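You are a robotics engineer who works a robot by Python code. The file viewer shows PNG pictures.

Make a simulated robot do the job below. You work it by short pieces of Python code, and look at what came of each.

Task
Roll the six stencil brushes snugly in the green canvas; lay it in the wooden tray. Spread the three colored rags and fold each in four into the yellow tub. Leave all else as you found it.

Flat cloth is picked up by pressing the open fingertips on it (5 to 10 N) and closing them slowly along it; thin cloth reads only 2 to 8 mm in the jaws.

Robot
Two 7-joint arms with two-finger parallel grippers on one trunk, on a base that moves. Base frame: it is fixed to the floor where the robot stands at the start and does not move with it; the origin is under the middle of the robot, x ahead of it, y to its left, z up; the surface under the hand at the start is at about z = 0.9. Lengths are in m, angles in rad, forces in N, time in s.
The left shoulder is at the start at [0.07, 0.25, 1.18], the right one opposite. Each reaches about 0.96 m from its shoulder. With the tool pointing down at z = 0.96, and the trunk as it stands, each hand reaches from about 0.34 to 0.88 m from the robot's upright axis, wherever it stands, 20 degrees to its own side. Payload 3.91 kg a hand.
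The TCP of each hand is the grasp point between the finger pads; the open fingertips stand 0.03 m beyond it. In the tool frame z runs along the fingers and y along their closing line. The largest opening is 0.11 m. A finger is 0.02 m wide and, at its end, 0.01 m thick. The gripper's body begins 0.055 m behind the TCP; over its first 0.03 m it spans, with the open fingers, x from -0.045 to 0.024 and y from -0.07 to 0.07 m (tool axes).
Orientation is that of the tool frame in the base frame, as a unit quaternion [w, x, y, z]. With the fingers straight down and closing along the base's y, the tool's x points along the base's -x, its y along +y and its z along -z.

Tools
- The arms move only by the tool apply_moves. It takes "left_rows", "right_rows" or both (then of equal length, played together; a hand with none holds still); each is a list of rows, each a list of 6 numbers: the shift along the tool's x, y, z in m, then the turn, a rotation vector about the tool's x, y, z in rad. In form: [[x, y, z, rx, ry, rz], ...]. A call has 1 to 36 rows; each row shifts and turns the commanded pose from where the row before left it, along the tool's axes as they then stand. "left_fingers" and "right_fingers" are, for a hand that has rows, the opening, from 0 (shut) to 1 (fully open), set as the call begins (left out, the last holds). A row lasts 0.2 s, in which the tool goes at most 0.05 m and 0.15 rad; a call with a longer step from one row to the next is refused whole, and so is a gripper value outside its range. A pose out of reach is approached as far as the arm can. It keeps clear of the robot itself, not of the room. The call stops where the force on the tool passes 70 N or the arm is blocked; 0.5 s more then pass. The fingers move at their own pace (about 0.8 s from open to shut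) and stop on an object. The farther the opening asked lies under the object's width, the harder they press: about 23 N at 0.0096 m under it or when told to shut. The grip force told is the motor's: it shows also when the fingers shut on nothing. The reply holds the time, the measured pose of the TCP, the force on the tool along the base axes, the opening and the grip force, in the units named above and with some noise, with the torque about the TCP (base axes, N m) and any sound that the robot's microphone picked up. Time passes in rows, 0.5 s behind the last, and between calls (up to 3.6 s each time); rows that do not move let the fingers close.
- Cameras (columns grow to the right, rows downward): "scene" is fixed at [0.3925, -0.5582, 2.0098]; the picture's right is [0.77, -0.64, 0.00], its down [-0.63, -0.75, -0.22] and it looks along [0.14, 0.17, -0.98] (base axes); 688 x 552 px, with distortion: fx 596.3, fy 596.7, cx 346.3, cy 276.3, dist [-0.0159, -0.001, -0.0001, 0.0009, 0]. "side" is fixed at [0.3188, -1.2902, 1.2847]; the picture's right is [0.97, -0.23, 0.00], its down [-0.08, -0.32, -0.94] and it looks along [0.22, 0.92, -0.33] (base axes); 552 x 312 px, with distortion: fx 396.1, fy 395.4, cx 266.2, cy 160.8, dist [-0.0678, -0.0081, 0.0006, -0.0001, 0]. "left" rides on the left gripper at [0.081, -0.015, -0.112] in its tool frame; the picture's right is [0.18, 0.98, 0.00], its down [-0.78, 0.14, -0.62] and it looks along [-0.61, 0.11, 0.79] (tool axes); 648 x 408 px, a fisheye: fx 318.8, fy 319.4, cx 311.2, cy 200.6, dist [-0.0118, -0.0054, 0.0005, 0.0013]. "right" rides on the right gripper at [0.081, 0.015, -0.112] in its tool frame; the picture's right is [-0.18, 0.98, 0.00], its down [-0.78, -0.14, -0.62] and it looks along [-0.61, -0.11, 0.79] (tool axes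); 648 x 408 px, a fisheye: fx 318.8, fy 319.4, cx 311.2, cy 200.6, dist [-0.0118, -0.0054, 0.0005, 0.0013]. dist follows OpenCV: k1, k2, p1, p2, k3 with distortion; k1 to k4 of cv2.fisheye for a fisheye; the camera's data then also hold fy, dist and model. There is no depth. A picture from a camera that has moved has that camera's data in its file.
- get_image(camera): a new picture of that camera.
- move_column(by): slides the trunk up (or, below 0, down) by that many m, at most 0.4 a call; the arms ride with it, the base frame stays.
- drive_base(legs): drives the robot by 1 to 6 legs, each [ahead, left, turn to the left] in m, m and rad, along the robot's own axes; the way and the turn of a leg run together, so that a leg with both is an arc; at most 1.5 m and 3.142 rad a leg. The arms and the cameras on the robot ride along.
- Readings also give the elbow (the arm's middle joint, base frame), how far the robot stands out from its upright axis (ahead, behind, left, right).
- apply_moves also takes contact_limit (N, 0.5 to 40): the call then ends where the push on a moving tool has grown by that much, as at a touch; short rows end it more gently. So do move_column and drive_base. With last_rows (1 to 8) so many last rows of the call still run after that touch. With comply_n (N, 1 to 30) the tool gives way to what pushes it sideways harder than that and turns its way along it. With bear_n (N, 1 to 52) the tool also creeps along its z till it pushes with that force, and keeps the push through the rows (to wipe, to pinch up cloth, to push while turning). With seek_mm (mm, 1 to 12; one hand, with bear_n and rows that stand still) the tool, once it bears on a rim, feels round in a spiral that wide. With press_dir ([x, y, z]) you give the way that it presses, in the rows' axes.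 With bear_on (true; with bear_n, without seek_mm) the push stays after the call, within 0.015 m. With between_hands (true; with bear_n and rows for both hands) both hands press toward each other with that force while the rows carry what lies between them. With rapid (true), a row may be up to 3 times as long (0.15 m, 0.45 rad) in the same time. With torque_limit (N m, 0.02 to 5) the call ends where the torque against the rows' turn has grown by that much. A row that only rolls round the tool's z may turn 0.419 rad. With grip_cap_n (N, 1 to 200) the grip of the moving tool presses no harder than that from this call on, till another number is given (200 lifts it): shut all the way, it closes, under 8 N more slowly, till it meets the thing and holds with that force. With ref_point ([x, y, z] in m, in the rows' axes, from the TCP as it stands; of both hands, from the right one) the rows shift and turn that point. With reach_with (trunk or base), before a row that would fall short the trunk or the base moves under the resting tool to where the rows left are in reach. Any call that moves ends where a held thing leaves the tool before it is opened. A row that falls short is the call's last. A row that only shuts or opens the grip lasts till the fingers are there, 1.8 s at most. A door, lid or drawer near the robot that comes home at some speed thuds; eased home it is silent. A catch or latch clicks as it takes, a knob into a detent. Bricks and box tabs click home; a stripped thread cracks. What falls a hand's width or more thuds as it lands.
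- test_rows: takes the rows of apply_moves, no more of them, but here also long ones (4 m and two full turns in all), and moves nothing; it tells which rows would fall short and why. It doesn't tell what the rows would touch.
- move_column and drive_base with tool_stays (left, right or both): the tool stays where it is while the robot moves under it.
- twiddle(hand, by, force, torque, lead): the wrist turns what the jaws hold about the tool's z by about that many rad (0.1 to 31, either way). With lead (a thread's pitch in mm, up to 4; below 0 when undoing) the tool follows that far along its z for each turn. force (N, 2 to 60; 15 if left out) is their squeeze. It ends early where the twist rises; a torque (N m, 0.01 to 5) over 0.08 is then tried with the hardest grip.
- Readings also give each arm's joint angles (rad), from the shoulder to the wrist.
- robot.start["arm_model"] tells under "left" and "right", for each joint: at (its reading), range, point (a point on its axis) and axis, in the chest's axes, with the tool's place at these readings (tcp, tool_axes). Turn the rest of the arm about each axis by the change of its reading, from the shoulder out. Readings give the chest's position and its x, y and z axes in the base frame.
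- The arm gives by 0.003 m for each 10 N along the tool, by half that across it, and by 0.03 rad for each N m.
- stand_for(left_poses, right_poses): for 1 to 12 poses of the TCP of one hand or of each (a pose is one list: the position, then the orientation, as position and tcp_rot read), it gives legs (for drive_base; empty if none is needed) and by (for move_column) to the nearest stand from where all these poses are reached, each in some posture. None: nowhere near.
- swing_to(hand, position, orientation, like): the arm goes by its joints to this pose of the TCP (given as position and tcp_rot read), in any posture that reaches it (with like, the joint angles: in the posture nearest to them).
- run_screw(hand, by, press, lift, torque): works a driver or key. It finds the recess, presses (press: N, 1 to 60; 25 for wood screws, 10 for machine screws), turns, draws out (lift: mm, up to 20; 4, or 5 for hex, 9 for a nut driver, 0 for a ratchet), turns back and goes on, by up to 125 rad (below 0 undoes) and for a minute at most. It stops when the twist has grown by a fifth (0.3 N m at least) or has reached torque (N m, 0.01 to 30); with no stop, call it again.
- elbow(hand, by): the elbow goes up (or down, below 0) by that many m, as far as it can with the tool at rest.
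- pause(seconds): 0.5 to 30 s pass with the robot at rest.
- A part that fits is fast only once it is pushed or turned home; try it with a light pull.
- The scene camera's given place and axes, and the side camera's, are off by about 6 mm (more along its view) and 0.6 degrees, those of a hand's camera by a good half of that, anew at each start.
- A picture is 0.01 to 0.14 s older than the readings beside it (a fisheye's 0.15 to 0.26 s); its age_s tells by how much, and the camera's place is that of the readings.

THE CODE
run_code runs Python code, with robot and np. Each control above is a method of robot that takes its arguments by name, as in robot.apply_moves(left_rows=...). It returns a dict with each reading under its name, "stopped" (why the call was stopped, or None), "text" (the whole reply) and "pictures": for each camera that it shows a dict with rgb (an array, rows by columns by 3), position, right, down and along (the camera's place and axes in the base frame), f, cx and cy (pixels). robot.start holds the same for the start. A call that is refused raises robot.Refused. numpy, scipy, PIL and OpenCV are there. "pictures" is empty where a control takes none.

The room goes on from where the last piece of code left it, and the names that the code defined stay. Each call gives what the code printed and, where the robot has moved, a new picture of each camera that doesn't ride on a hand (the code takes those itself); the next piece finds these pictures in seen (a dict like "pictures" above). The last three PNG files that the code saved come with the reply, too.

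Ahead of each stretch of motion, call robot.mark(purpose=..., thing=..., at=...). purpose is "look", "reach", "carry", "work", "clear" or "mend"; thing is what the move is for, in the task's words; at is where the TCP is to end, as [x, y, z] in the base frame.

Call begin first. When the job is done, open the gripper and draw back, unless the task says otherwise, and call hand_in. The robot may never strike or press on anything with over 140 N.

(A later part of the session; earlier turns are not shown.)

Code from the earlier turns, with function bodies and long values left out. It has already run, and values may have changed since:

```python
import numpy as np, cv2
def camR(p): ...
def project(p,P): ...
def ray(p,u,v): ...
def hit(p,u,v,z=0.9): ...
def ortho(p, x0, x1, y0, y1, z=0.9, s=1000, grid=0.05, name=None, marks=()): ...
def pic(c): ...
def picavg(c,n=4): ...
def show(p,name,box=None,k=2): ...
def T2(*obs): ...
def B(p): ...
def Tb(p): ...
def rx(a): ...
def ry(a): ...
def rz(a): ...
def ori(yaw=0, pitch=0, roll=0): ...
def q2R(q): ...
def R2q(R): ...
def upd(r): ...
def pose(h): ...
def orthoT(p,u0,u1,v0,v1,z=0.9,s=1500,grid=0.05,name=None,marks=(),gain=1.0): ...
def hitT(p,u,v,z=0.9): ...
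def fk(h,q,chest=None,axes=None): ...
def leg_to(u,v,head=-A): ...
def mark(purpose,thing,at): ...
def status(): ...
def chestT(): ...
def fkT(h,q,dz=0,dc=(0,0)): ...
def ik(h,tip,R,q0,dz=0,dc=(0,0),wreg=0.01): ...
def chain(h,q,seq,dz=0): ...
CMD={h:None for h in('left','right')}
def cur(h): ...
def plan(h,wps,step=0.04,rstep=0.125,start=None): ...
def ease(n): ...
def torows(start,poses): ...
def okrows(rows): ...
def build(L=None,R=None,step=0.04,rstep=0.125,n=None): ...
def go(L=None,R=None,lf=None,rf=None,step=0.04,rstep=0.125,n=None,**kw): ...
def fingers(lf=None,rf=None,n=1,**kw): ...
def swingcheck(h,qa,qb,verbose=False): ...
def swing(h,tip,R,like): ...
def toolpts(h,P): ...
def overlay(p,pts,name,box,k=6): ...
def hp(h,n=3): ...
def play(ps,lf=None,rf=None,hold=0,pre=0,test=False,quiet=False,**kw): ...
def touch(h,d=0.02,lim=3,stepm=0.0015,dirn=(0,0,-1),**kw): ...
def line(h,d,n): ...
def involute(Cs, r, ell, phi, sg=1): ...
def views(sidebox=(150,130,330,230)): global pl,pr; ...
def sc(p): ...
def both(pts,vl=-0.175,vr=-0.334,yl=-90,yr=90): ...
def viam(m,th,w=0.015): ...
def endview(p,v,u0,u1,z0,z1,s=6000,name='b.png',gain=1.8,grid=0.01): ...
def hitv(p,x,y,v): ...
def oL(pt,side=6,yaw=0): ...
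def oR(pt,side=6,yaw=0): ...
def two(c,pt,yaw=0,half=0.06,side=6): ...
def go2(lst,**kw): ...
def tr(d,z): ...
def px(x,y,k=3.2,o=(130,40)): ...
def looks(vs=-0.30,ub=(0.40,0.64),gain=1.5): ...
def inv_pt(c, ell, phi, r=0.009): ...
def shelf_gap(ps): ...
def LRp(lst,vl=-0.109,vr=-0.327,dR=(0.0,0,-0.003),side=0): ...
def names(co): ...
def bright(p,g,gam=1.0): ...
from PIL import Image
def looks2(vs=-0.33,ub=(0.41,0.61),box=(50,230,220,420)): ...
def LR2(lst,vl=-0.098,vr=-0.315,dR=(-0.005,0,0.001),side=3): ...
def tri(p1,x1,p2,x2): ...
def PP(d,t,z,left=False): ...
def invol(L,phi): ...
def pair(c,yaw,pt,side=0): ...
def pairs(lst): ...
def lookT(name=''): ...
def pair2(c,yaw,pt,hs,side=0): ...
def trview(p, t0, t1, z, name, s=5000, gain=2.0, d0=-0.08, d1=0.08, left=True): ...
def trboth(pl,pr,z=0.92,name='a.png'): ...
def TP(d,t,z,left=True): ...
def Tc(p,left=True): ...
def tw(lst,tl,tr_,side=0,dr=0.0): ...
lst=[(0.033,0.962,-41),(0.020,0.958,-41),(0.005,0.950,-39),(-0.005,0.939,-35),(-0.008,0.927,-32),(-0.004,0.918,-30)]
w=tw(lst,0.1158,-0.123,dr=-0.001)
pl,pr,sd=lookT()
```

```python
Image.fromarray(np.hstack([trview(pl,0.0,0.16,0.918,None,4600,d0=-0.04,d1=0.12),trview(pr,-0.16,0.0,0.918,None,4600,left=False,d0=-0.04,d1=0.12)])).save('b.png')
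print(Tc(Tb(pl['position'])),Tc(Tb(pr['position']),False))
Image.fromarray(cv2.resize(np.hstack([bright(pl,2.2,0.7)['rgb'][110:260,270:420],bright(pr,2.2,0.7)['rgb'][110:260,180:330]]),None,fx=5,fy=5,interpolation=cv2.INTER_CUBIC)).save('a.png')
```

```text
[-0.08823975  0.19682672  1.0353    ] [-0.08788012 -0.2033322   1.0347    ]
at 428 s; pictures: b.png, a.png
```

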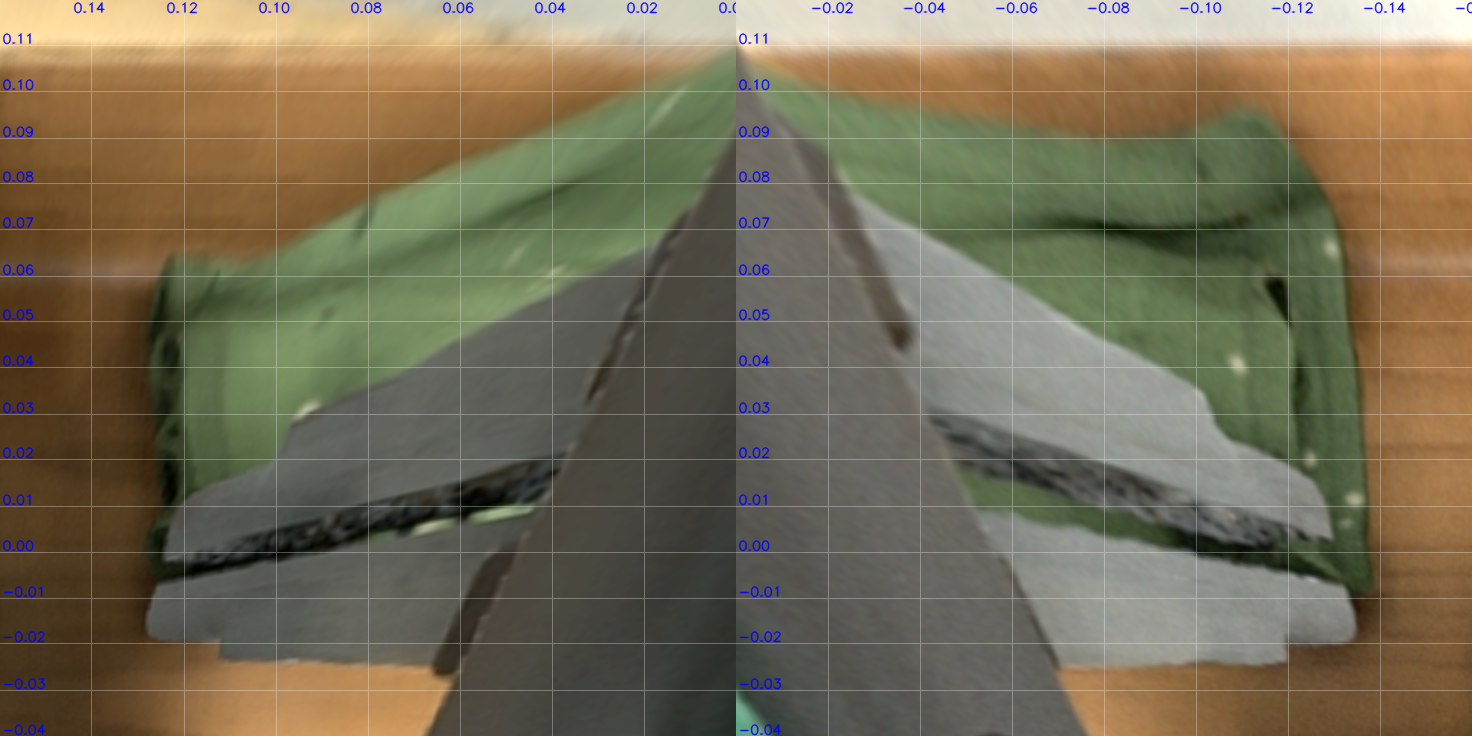

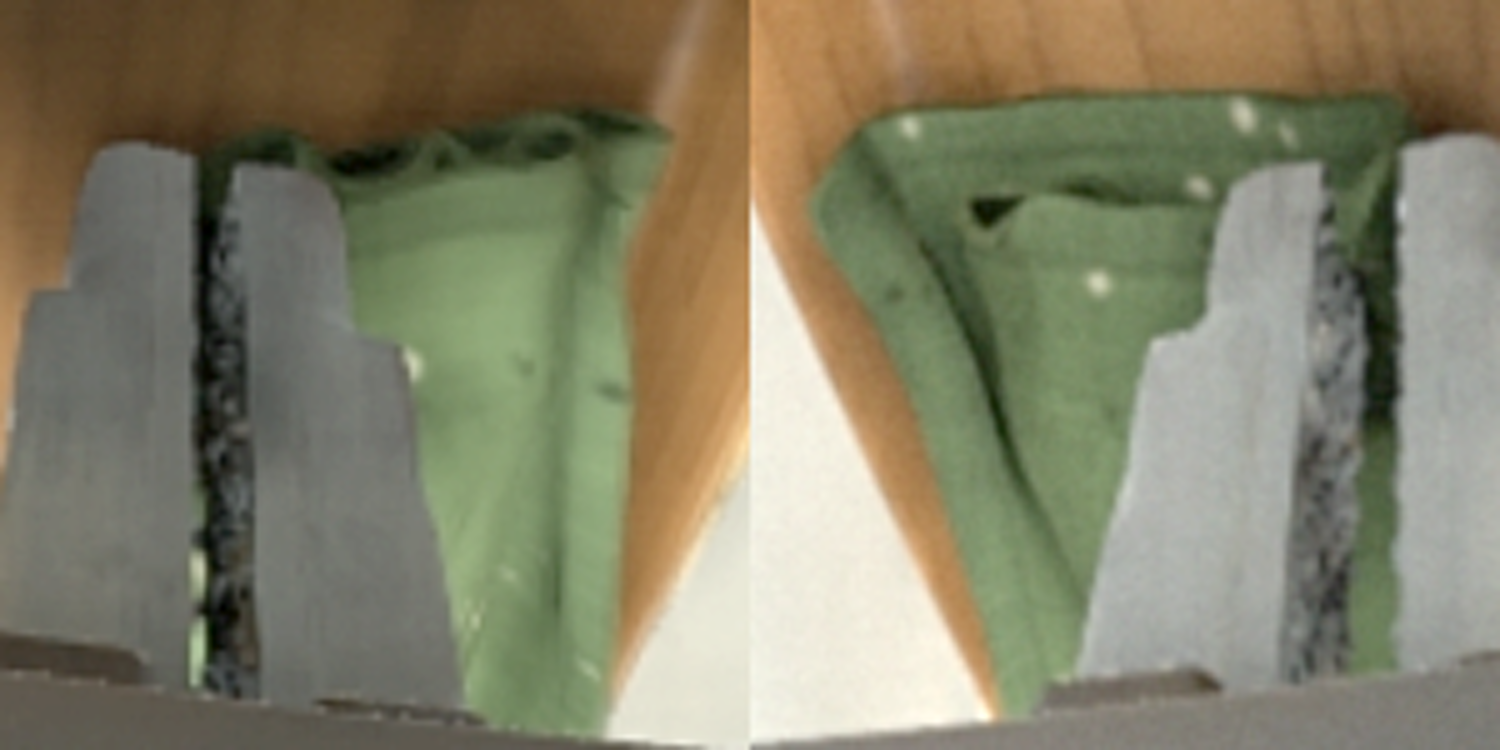

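```python
CMD['left']=CMD['right']=None
lst=[(0.003,0.9162,-32),(0.014,0.916,-33),(0.026,0.916,-33)]
go(**tw(lst,0.1162,-0.1234,dr=-0.001),step=0.004,rstep=0.06,hold=2)
print(Tc(pose('left')[0]).round(4),Tc(pose('right')[0],False).round(4))
pl,pr,sd=lookT()
Image.fromarray(np.hstack([trview(pl,0.0,0.18,0.918,None,4000,d0=-0.08,d1=0.12),trview(pr,-0.18,0.0,0.918,None,4000,left=False,d0=-0.08,d1=0.12)])).save('b.png')
print(Tc(Tb(pl['position'])),Tc(Tb(pr['position']),False))
```

```text
left tip [0.802  0.0055 0.9165] err [-1.  -0.3  0.5] [-0.1  0.  -0.2] F [-1.3 -1.3  0.5] w 0.0029 gf 23.5
right tip [ 0.8353 -0.231   0.9136] err [-1.2 -0.   0.6] [ 0.   0.2 -0.1] F [-0.8  0.2 -0.4] w 0.0066 gf 7.0
[0.025  0.116  0.9165] [ 0.0238 -0.1232  0.9166]
[-0.06482288  0.1977755   1.0279    ] [-0.0653628  -0.20347467  1.0277    ]
at 430 s; pictures: scene, side, a.png, c.png, b.png
```

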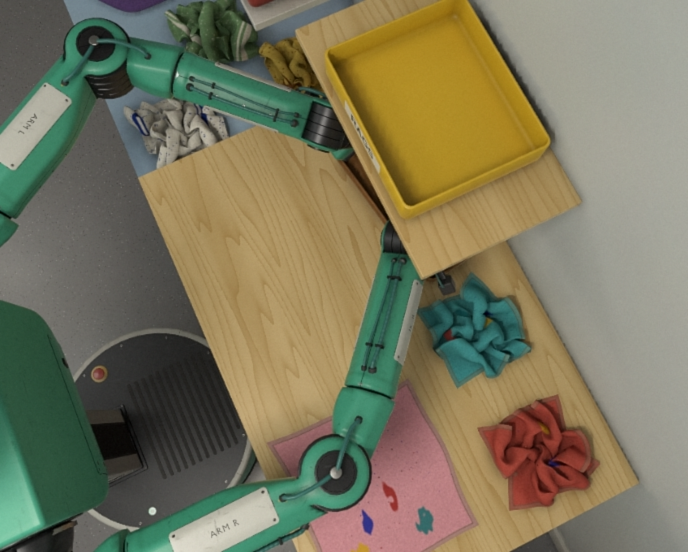

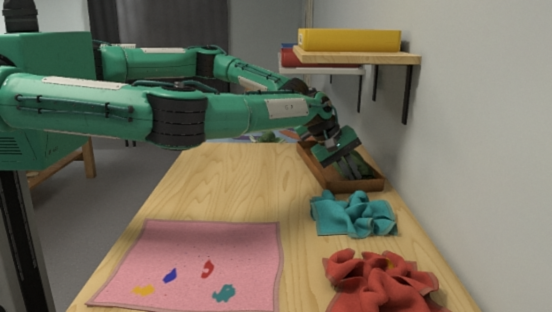

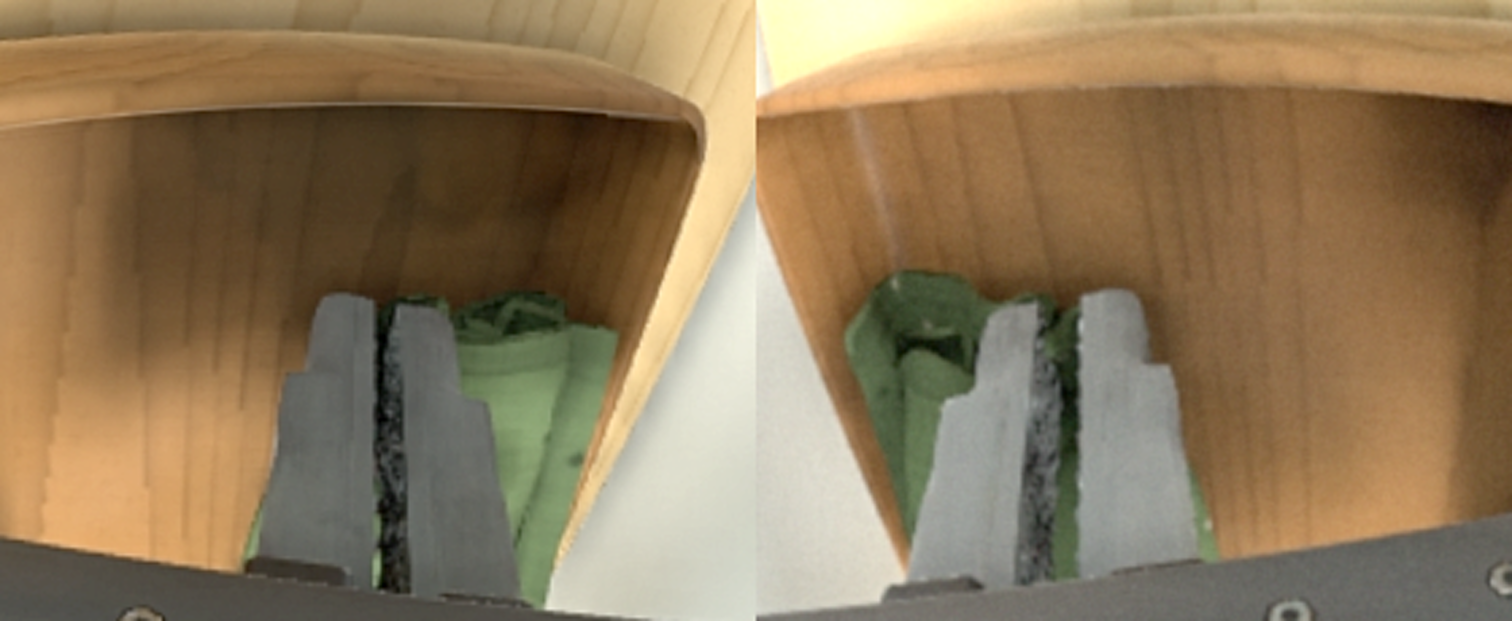

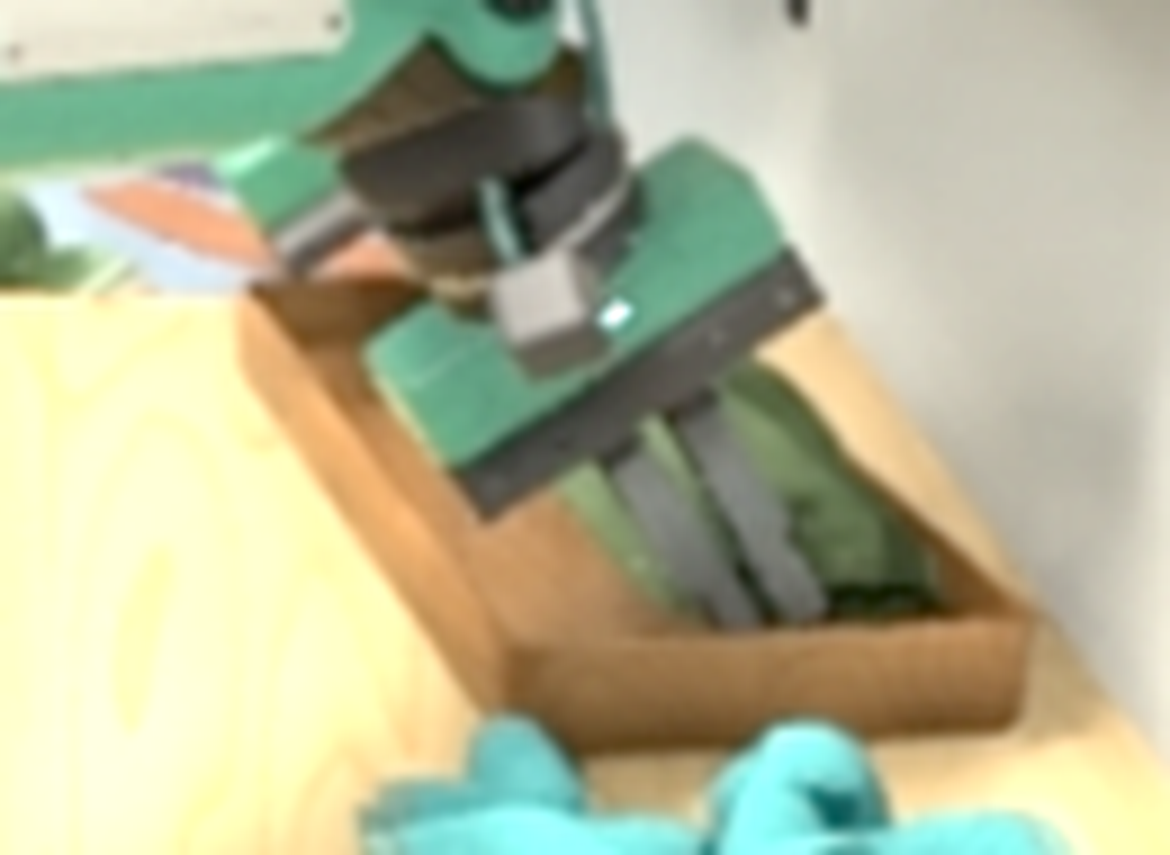

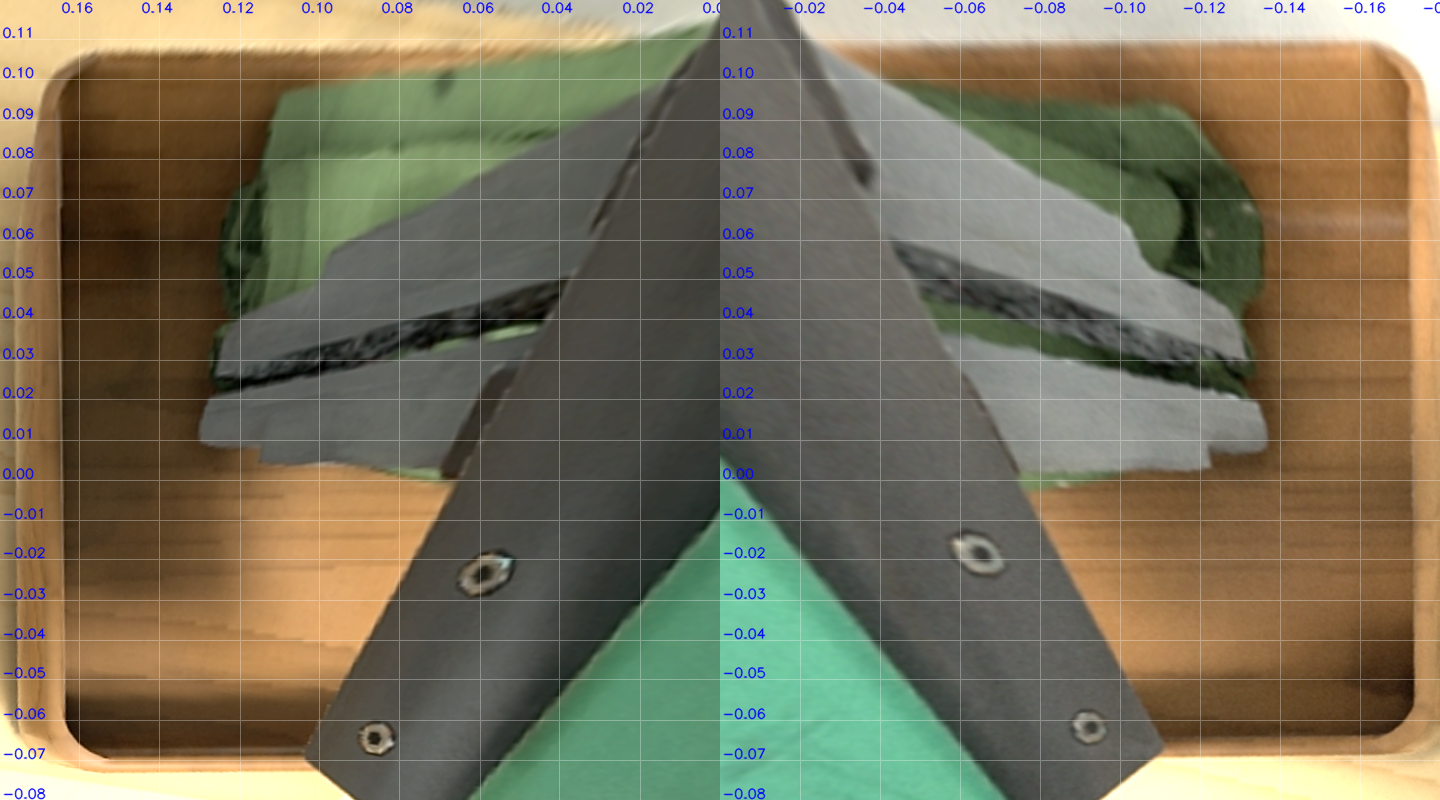

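```python
CMD['left']=CMD['right']=None
lst=[(0.033,0.916,-34),(0.040,0.916,-34)]
go(**tw(lst,0.1166,-0.124,dr=-0.001),step=0.003,rstep=0.06,hold=2)
print(Tc(pose('left')[0]).round(4),Tc(pose('right')[0],False).round(4))
pl,pr,sd=lookT()
Image.fromarray(np.hstack([trview(pl,0.0,0.18,0.918,None,4000,d0=-0.08,d1=0.12),trview(pr,-0.18,0.0,0.918,None,4000,left=False,d0=-0.08,d1=0.12)])).save('b.png')
print(Tc(Tb(pl['position'])),Tc(Tb(pr['position']),False))
```

```text
left tip [0.8176 0.0089 0.9165] err [0.9 0.4 0.5] [-0.1 -0.   0.1] F [-0.8 -1.2  0.4] w 0.0029 gf 23.1
right tip [ 0.8512 -0.2294  0.9122] err [ 0.7 -0.  -0.8] [ 0.  -0.3  0.1] F [-0.3 -0.4 -0.2] w 0.0066 gf 7.1
[0.0409 0.1169 0.9165] [ 0.0397 -0.1241  0.9152]
[-0.05108052  0.19799365  1.0263    ] [-0.05230174 -0.20452767  1.0244    ]
at 432 s; pictures: scene, side, a.png, c.png, b.png
```

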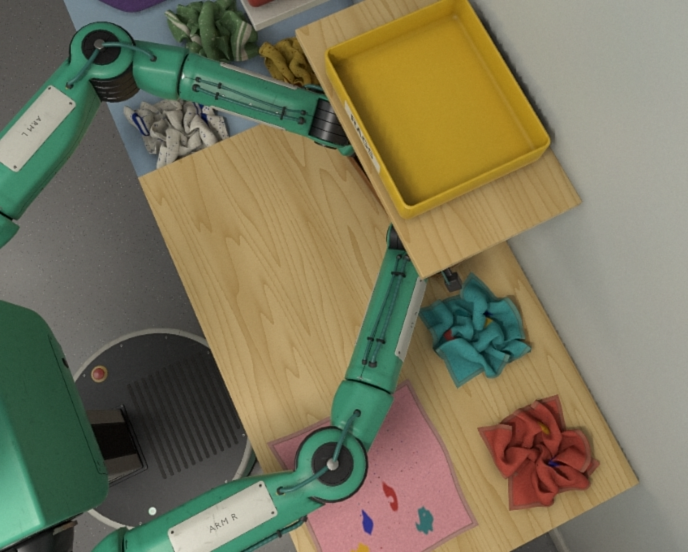

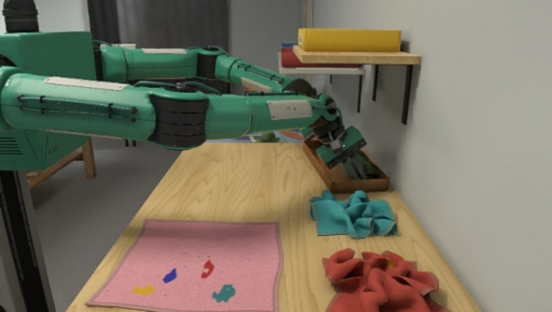

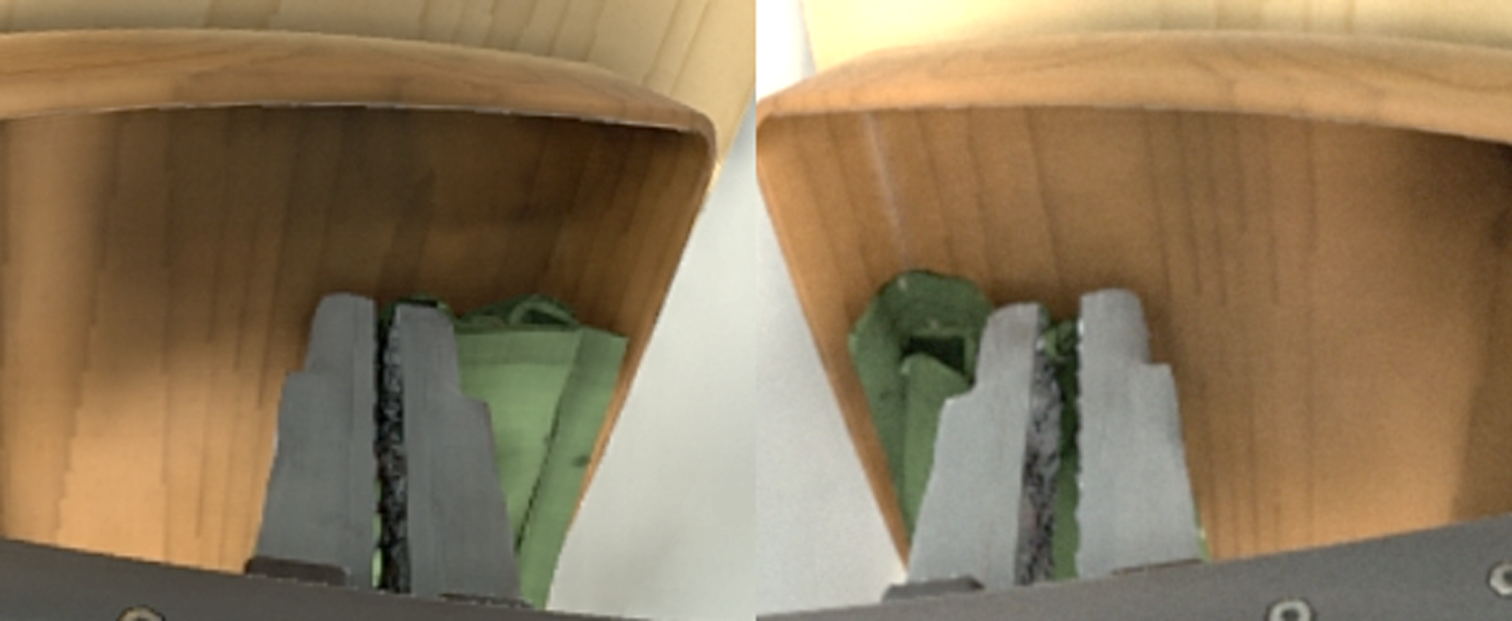

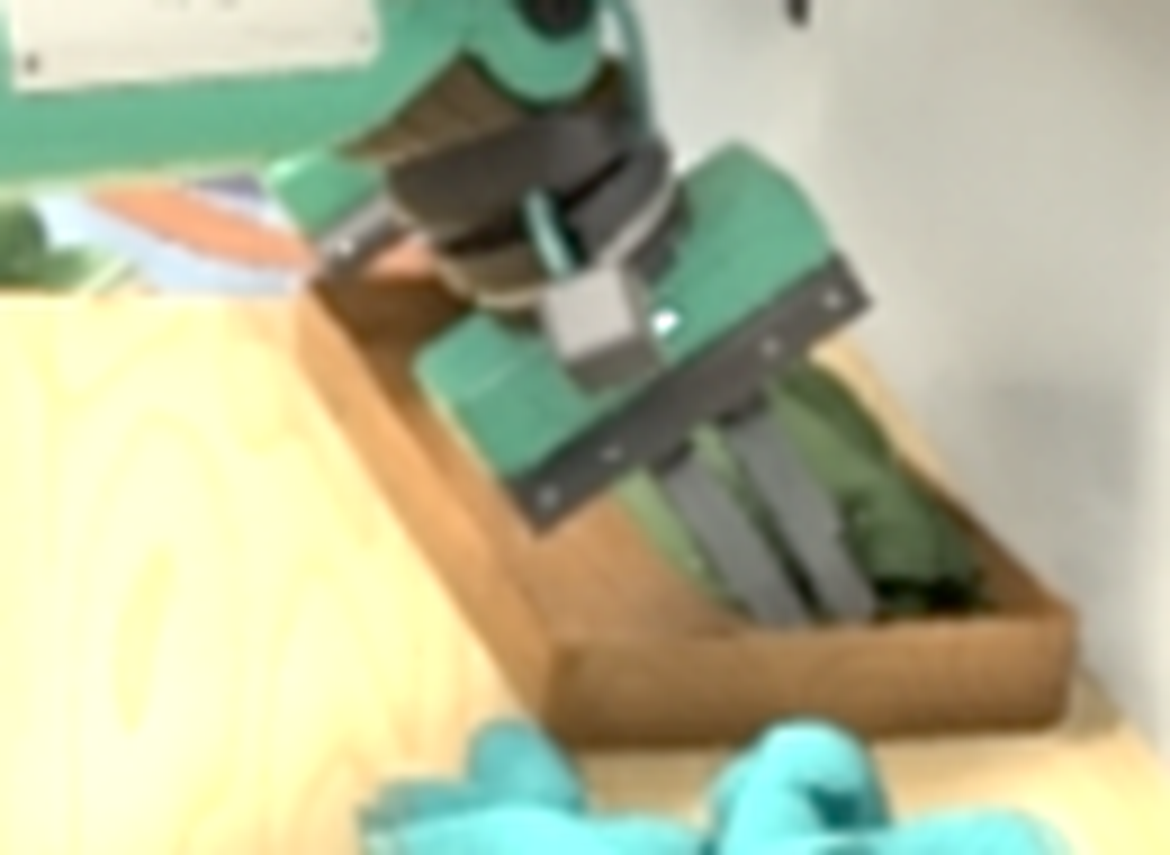

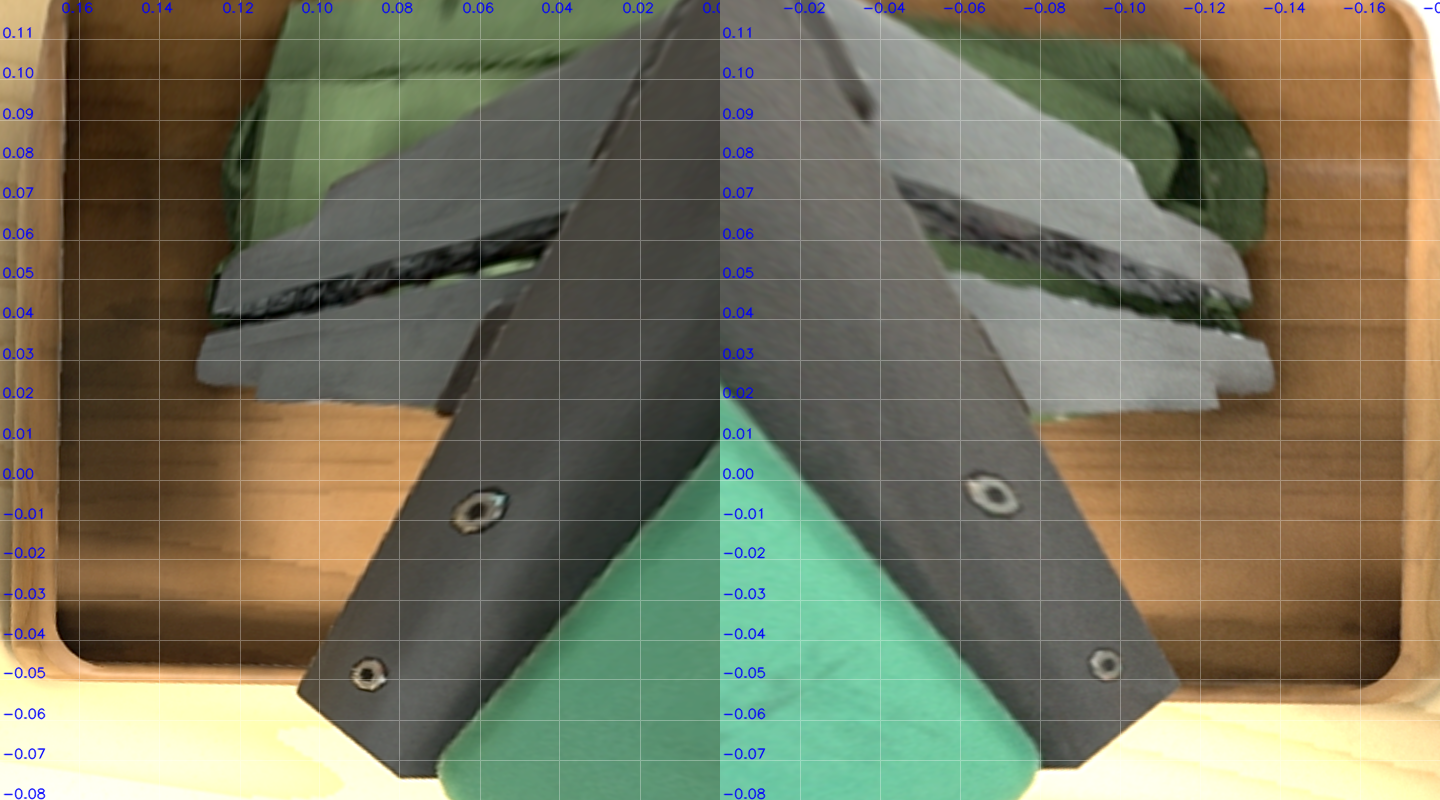

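```python
sd=picavg('side',24)
show(bright(sd,2.6,0.7),'c.png',(325,140,392,190),18)
pl=hp('left',10);pr=hp('right',10)
Image.fromarray(cv2.resize(np.hstack([bright(pl,2.2,0.7)['rgb'][120:260,240:420],bright(pr,2.2,0.7)['rgb'][120:260,200:380]]),None,fx=4.2,fy=4.2,interpolation=cv2.INTER_CUBIC)).save('a.png')
q=dict(sd)
for k in('position','right','down','along'): q[k]=Tb(sd[k])
for nm,P in [('neck mid',TP(0.04,0,0.916)),('neck -0.08',TP(0.04,-0.08,0.916)),('near -0.08',TP(0.014,-0.08,0.912)),('near 0',TP(0.014,0,0.912)),('near 0 high',TP(0.014,0,0.927)),('Rtip',TP(0.04,-0.124,0.916))]:
    x=project(q,(P+[0.009,0,-0.005])[None])[0];print(nm,((x-[325,140]+0.5)*18).round())
```

```text
neck mid [407. 405.]
neck -0.08 [586. 583.]
near -0.08 [415. 618.]
near 0 [247. 436.]
near 0 high [253. 347.]
Rtip [695. 693.]
at 432 s; pictures: c.png, a.png
```

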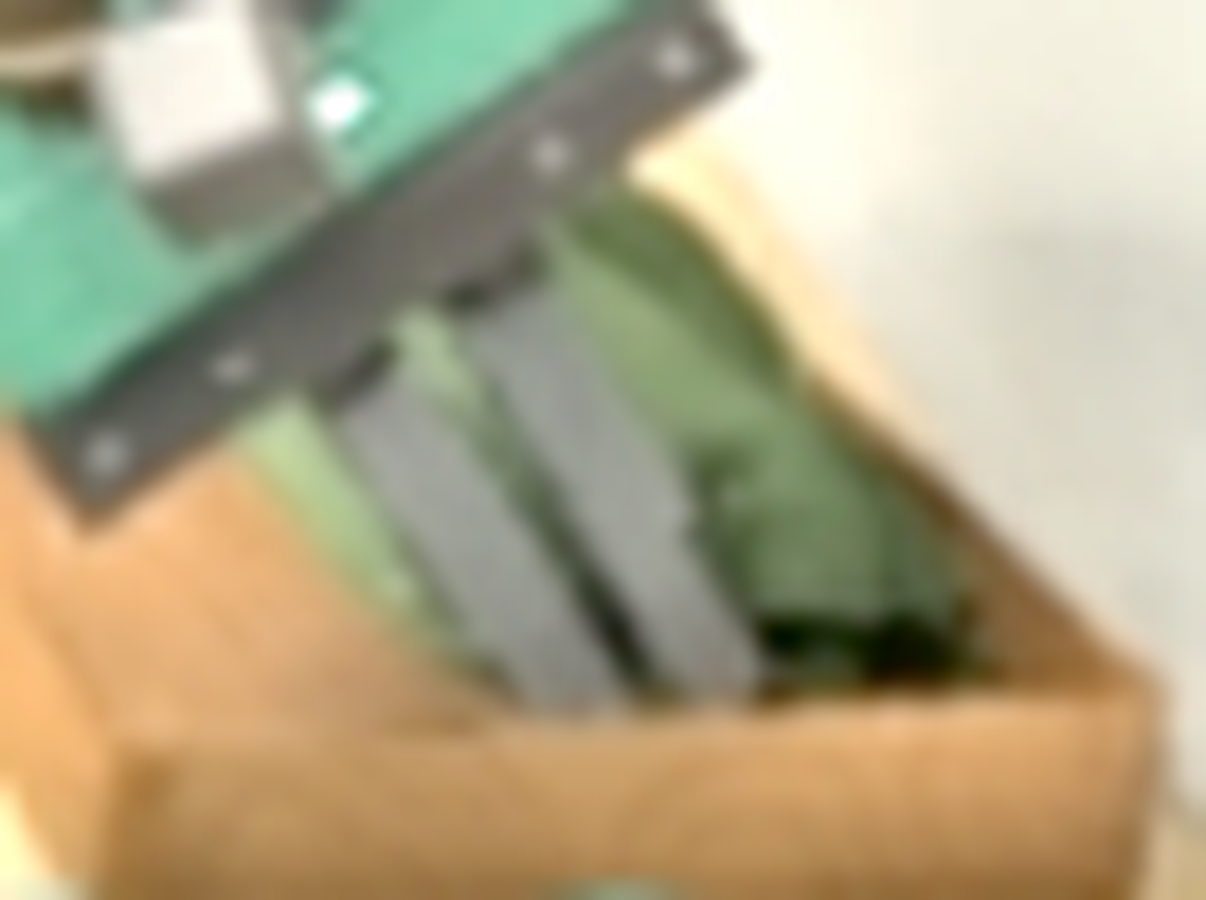

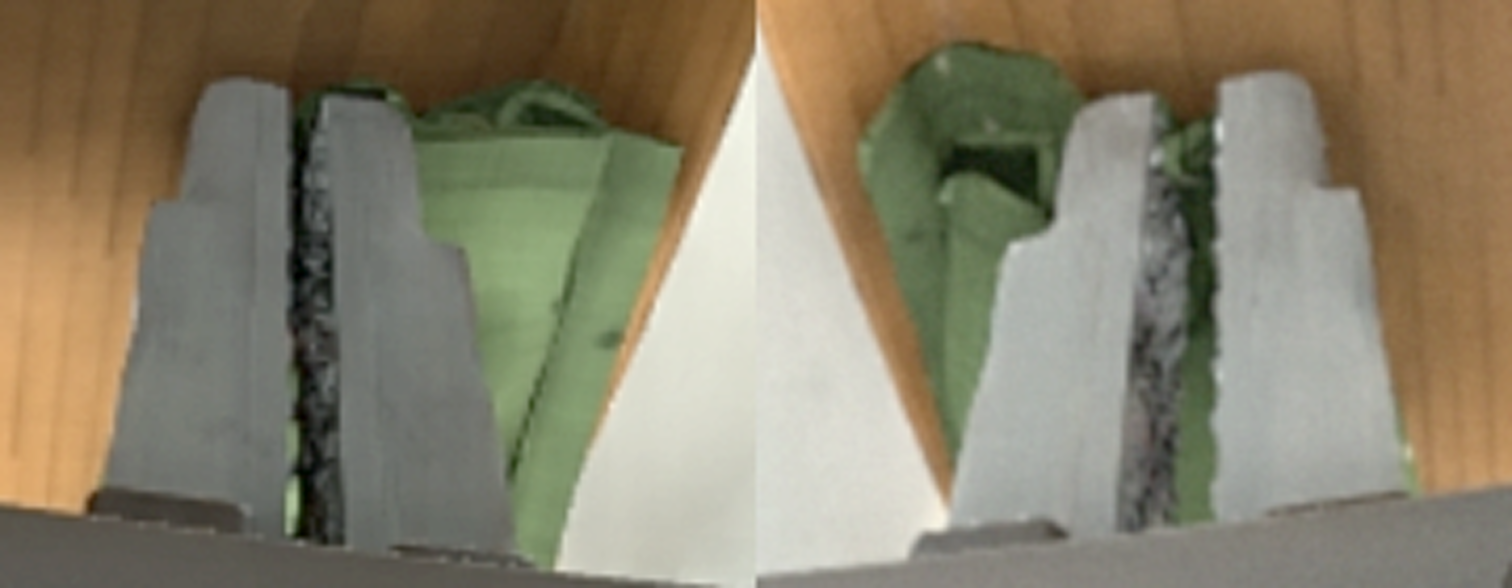

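```python
CMD['left']=CMD['right']=None
lst=[(0.025,0.9175,-30),(0.0,0.917,-20),(-0.022,0.9145,-10),(-0.035,0.914,-8),(-0.0505,0.914,-8)]
w=tw(lst,0.116,-0.123,dr=0.002);print(shelf_gap(w['L']),shelf_gap(w['R']))
mark('mend','wooden tray',TP(-0.053,-0.123,0.944,False))
go(**w,step=0.007,rstep=0.06)
pl,pr,sd=lookT()
Image.fromarray(np.hstack([trview(pl,0.0,0.18,0.918,None,4000,d0=-0.09,d1=0.11),trview(pr,-0.18,0.0,0.918,None,4000,left=False,d0=-0.09,d1=0.11)])).save('b.png')
print(Tc(Tb(pl['position'])),Tc(Tb(pr['position']),False))
```

```text
[0.099 0.083 0.076 0.075 0.075] [0.102 0.086 0.079 0.078 0.078]
left tip [ 0.7274 -0.0065  0.9139] err [-0.1 -0.2 -0.1] [-0.  -0.  -0.1] F [ 0.4 -0.1  1.3] w 0.0029 gf 23.6
right tip [ 0.764  -0.2421  0.9116] err [ 0.2 -0.   0.6] [ 0.   0.2 -0. ] F [0.8 0.  0.8] w 0.0067 gf 7.5
[-0.08515402  0.19712384  1.0528    ] [-0.08215844 -0.20328358  1.0532    ]
at 435 s; pictures: scene, side, a.png, c.png, b.png
```

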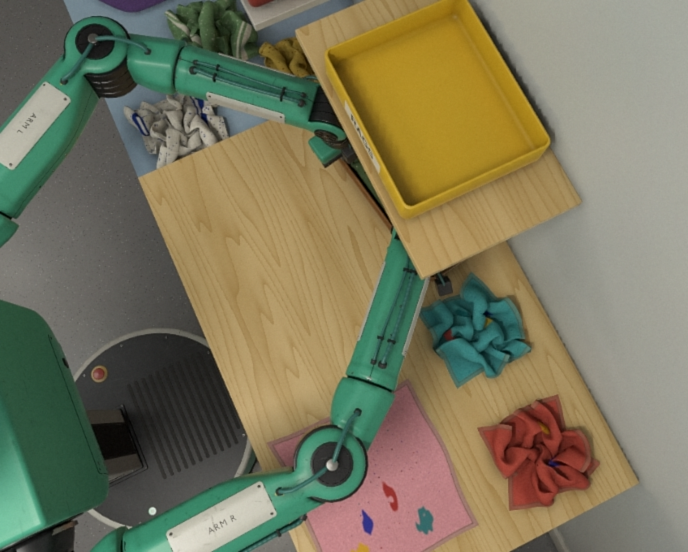

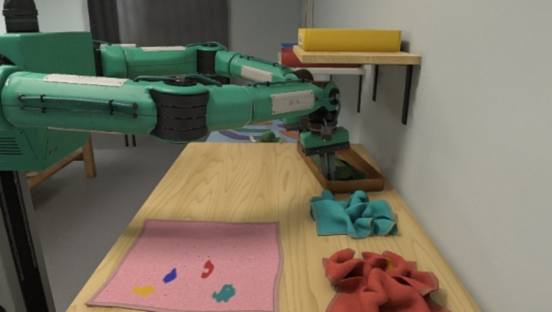

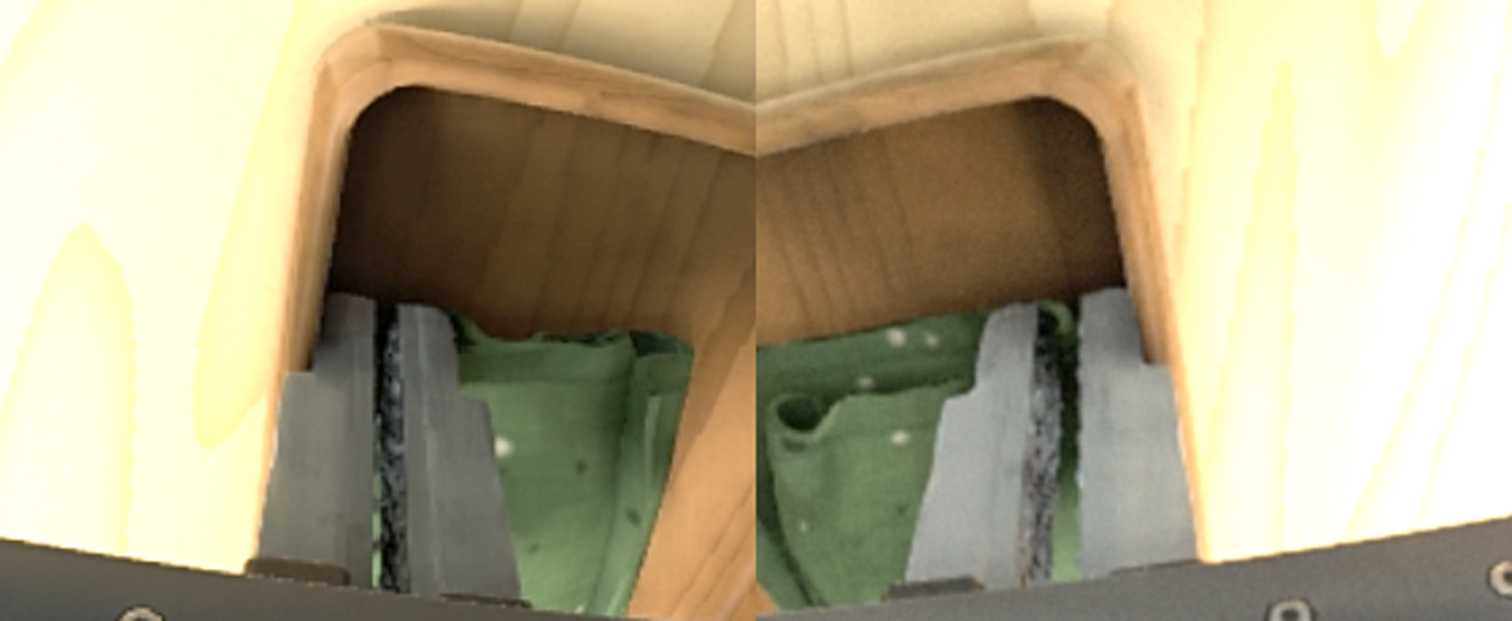

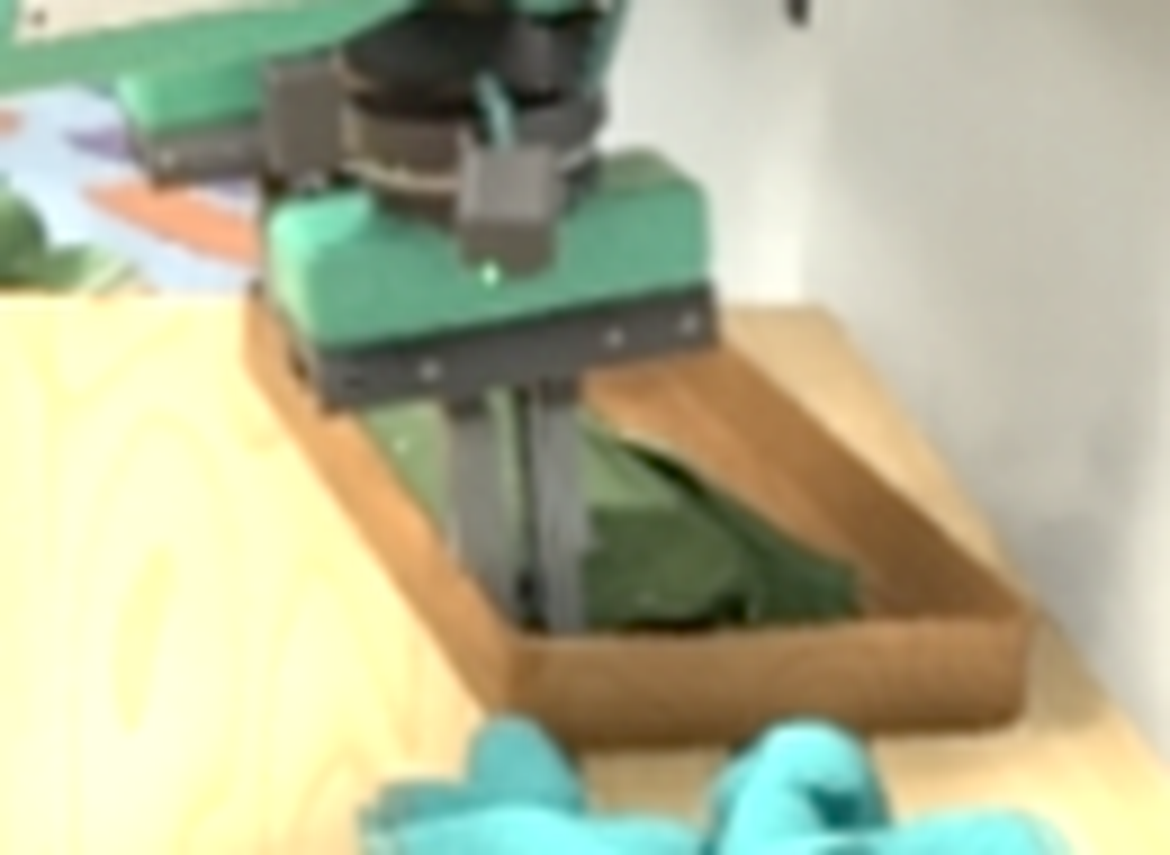

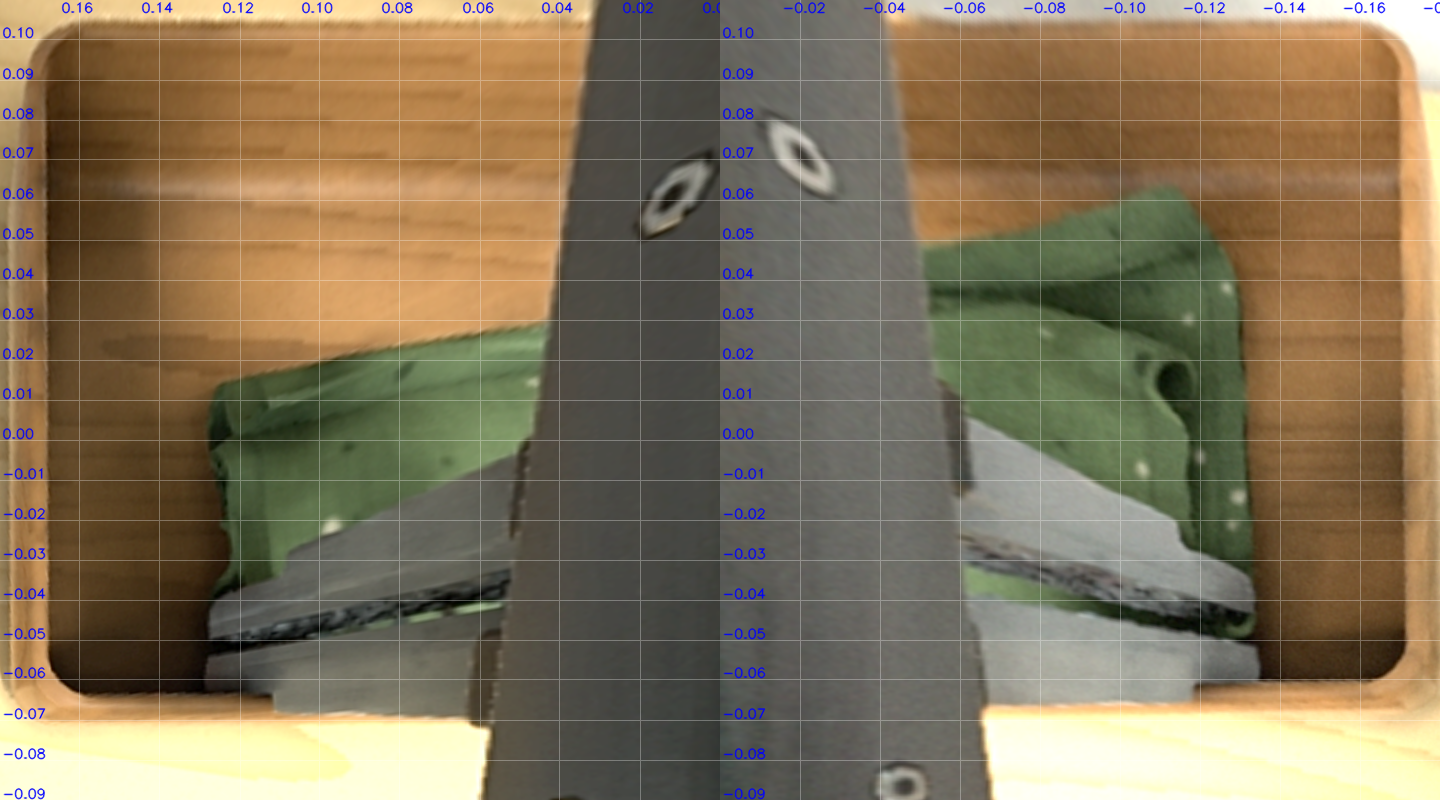

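```python
import inspect
status()
```

```text
left tip [ 0.7274 -0.0065  0.9139] z [ 0.14  0.02 -0.99] y [0.98 0.15 0.14] F [ 0.4 -0.1  1.3] w 0.0029 gf 23.6 elb [0.4  0.21 1.18] q [ 1.58  0.61 -1.7   1.31  1.5  -1.35 -0.7 ]
right tip [ 0.764  -0.2421  0.9116] z [ 0.13  0.02 -0.99] y [-0.98 -0.15 -0.14] F [0.8 0.  0.8] w 0.0067 gf 7.5 elb [ 0.46 -0.5   1.15] q [ 1.49  0.04 -1.54  0.84  1.4  -1.43 -0.92]
base [-0.008 -0.258] 0.0 chest z 1.1792 t 434.8 stopped None
at 435 s; pictures: none, as the robot has not moved
```

```python
pl,pr,sd=lookT()
s=picavg('scene',6)
orthoT(sc(s),0.3,0.95,-0.85,0.2,0.905,1100,0.05,'b.png',gain=1.3)
```

```text
at 435 s; pictures: a.png, c.png, b.png
```

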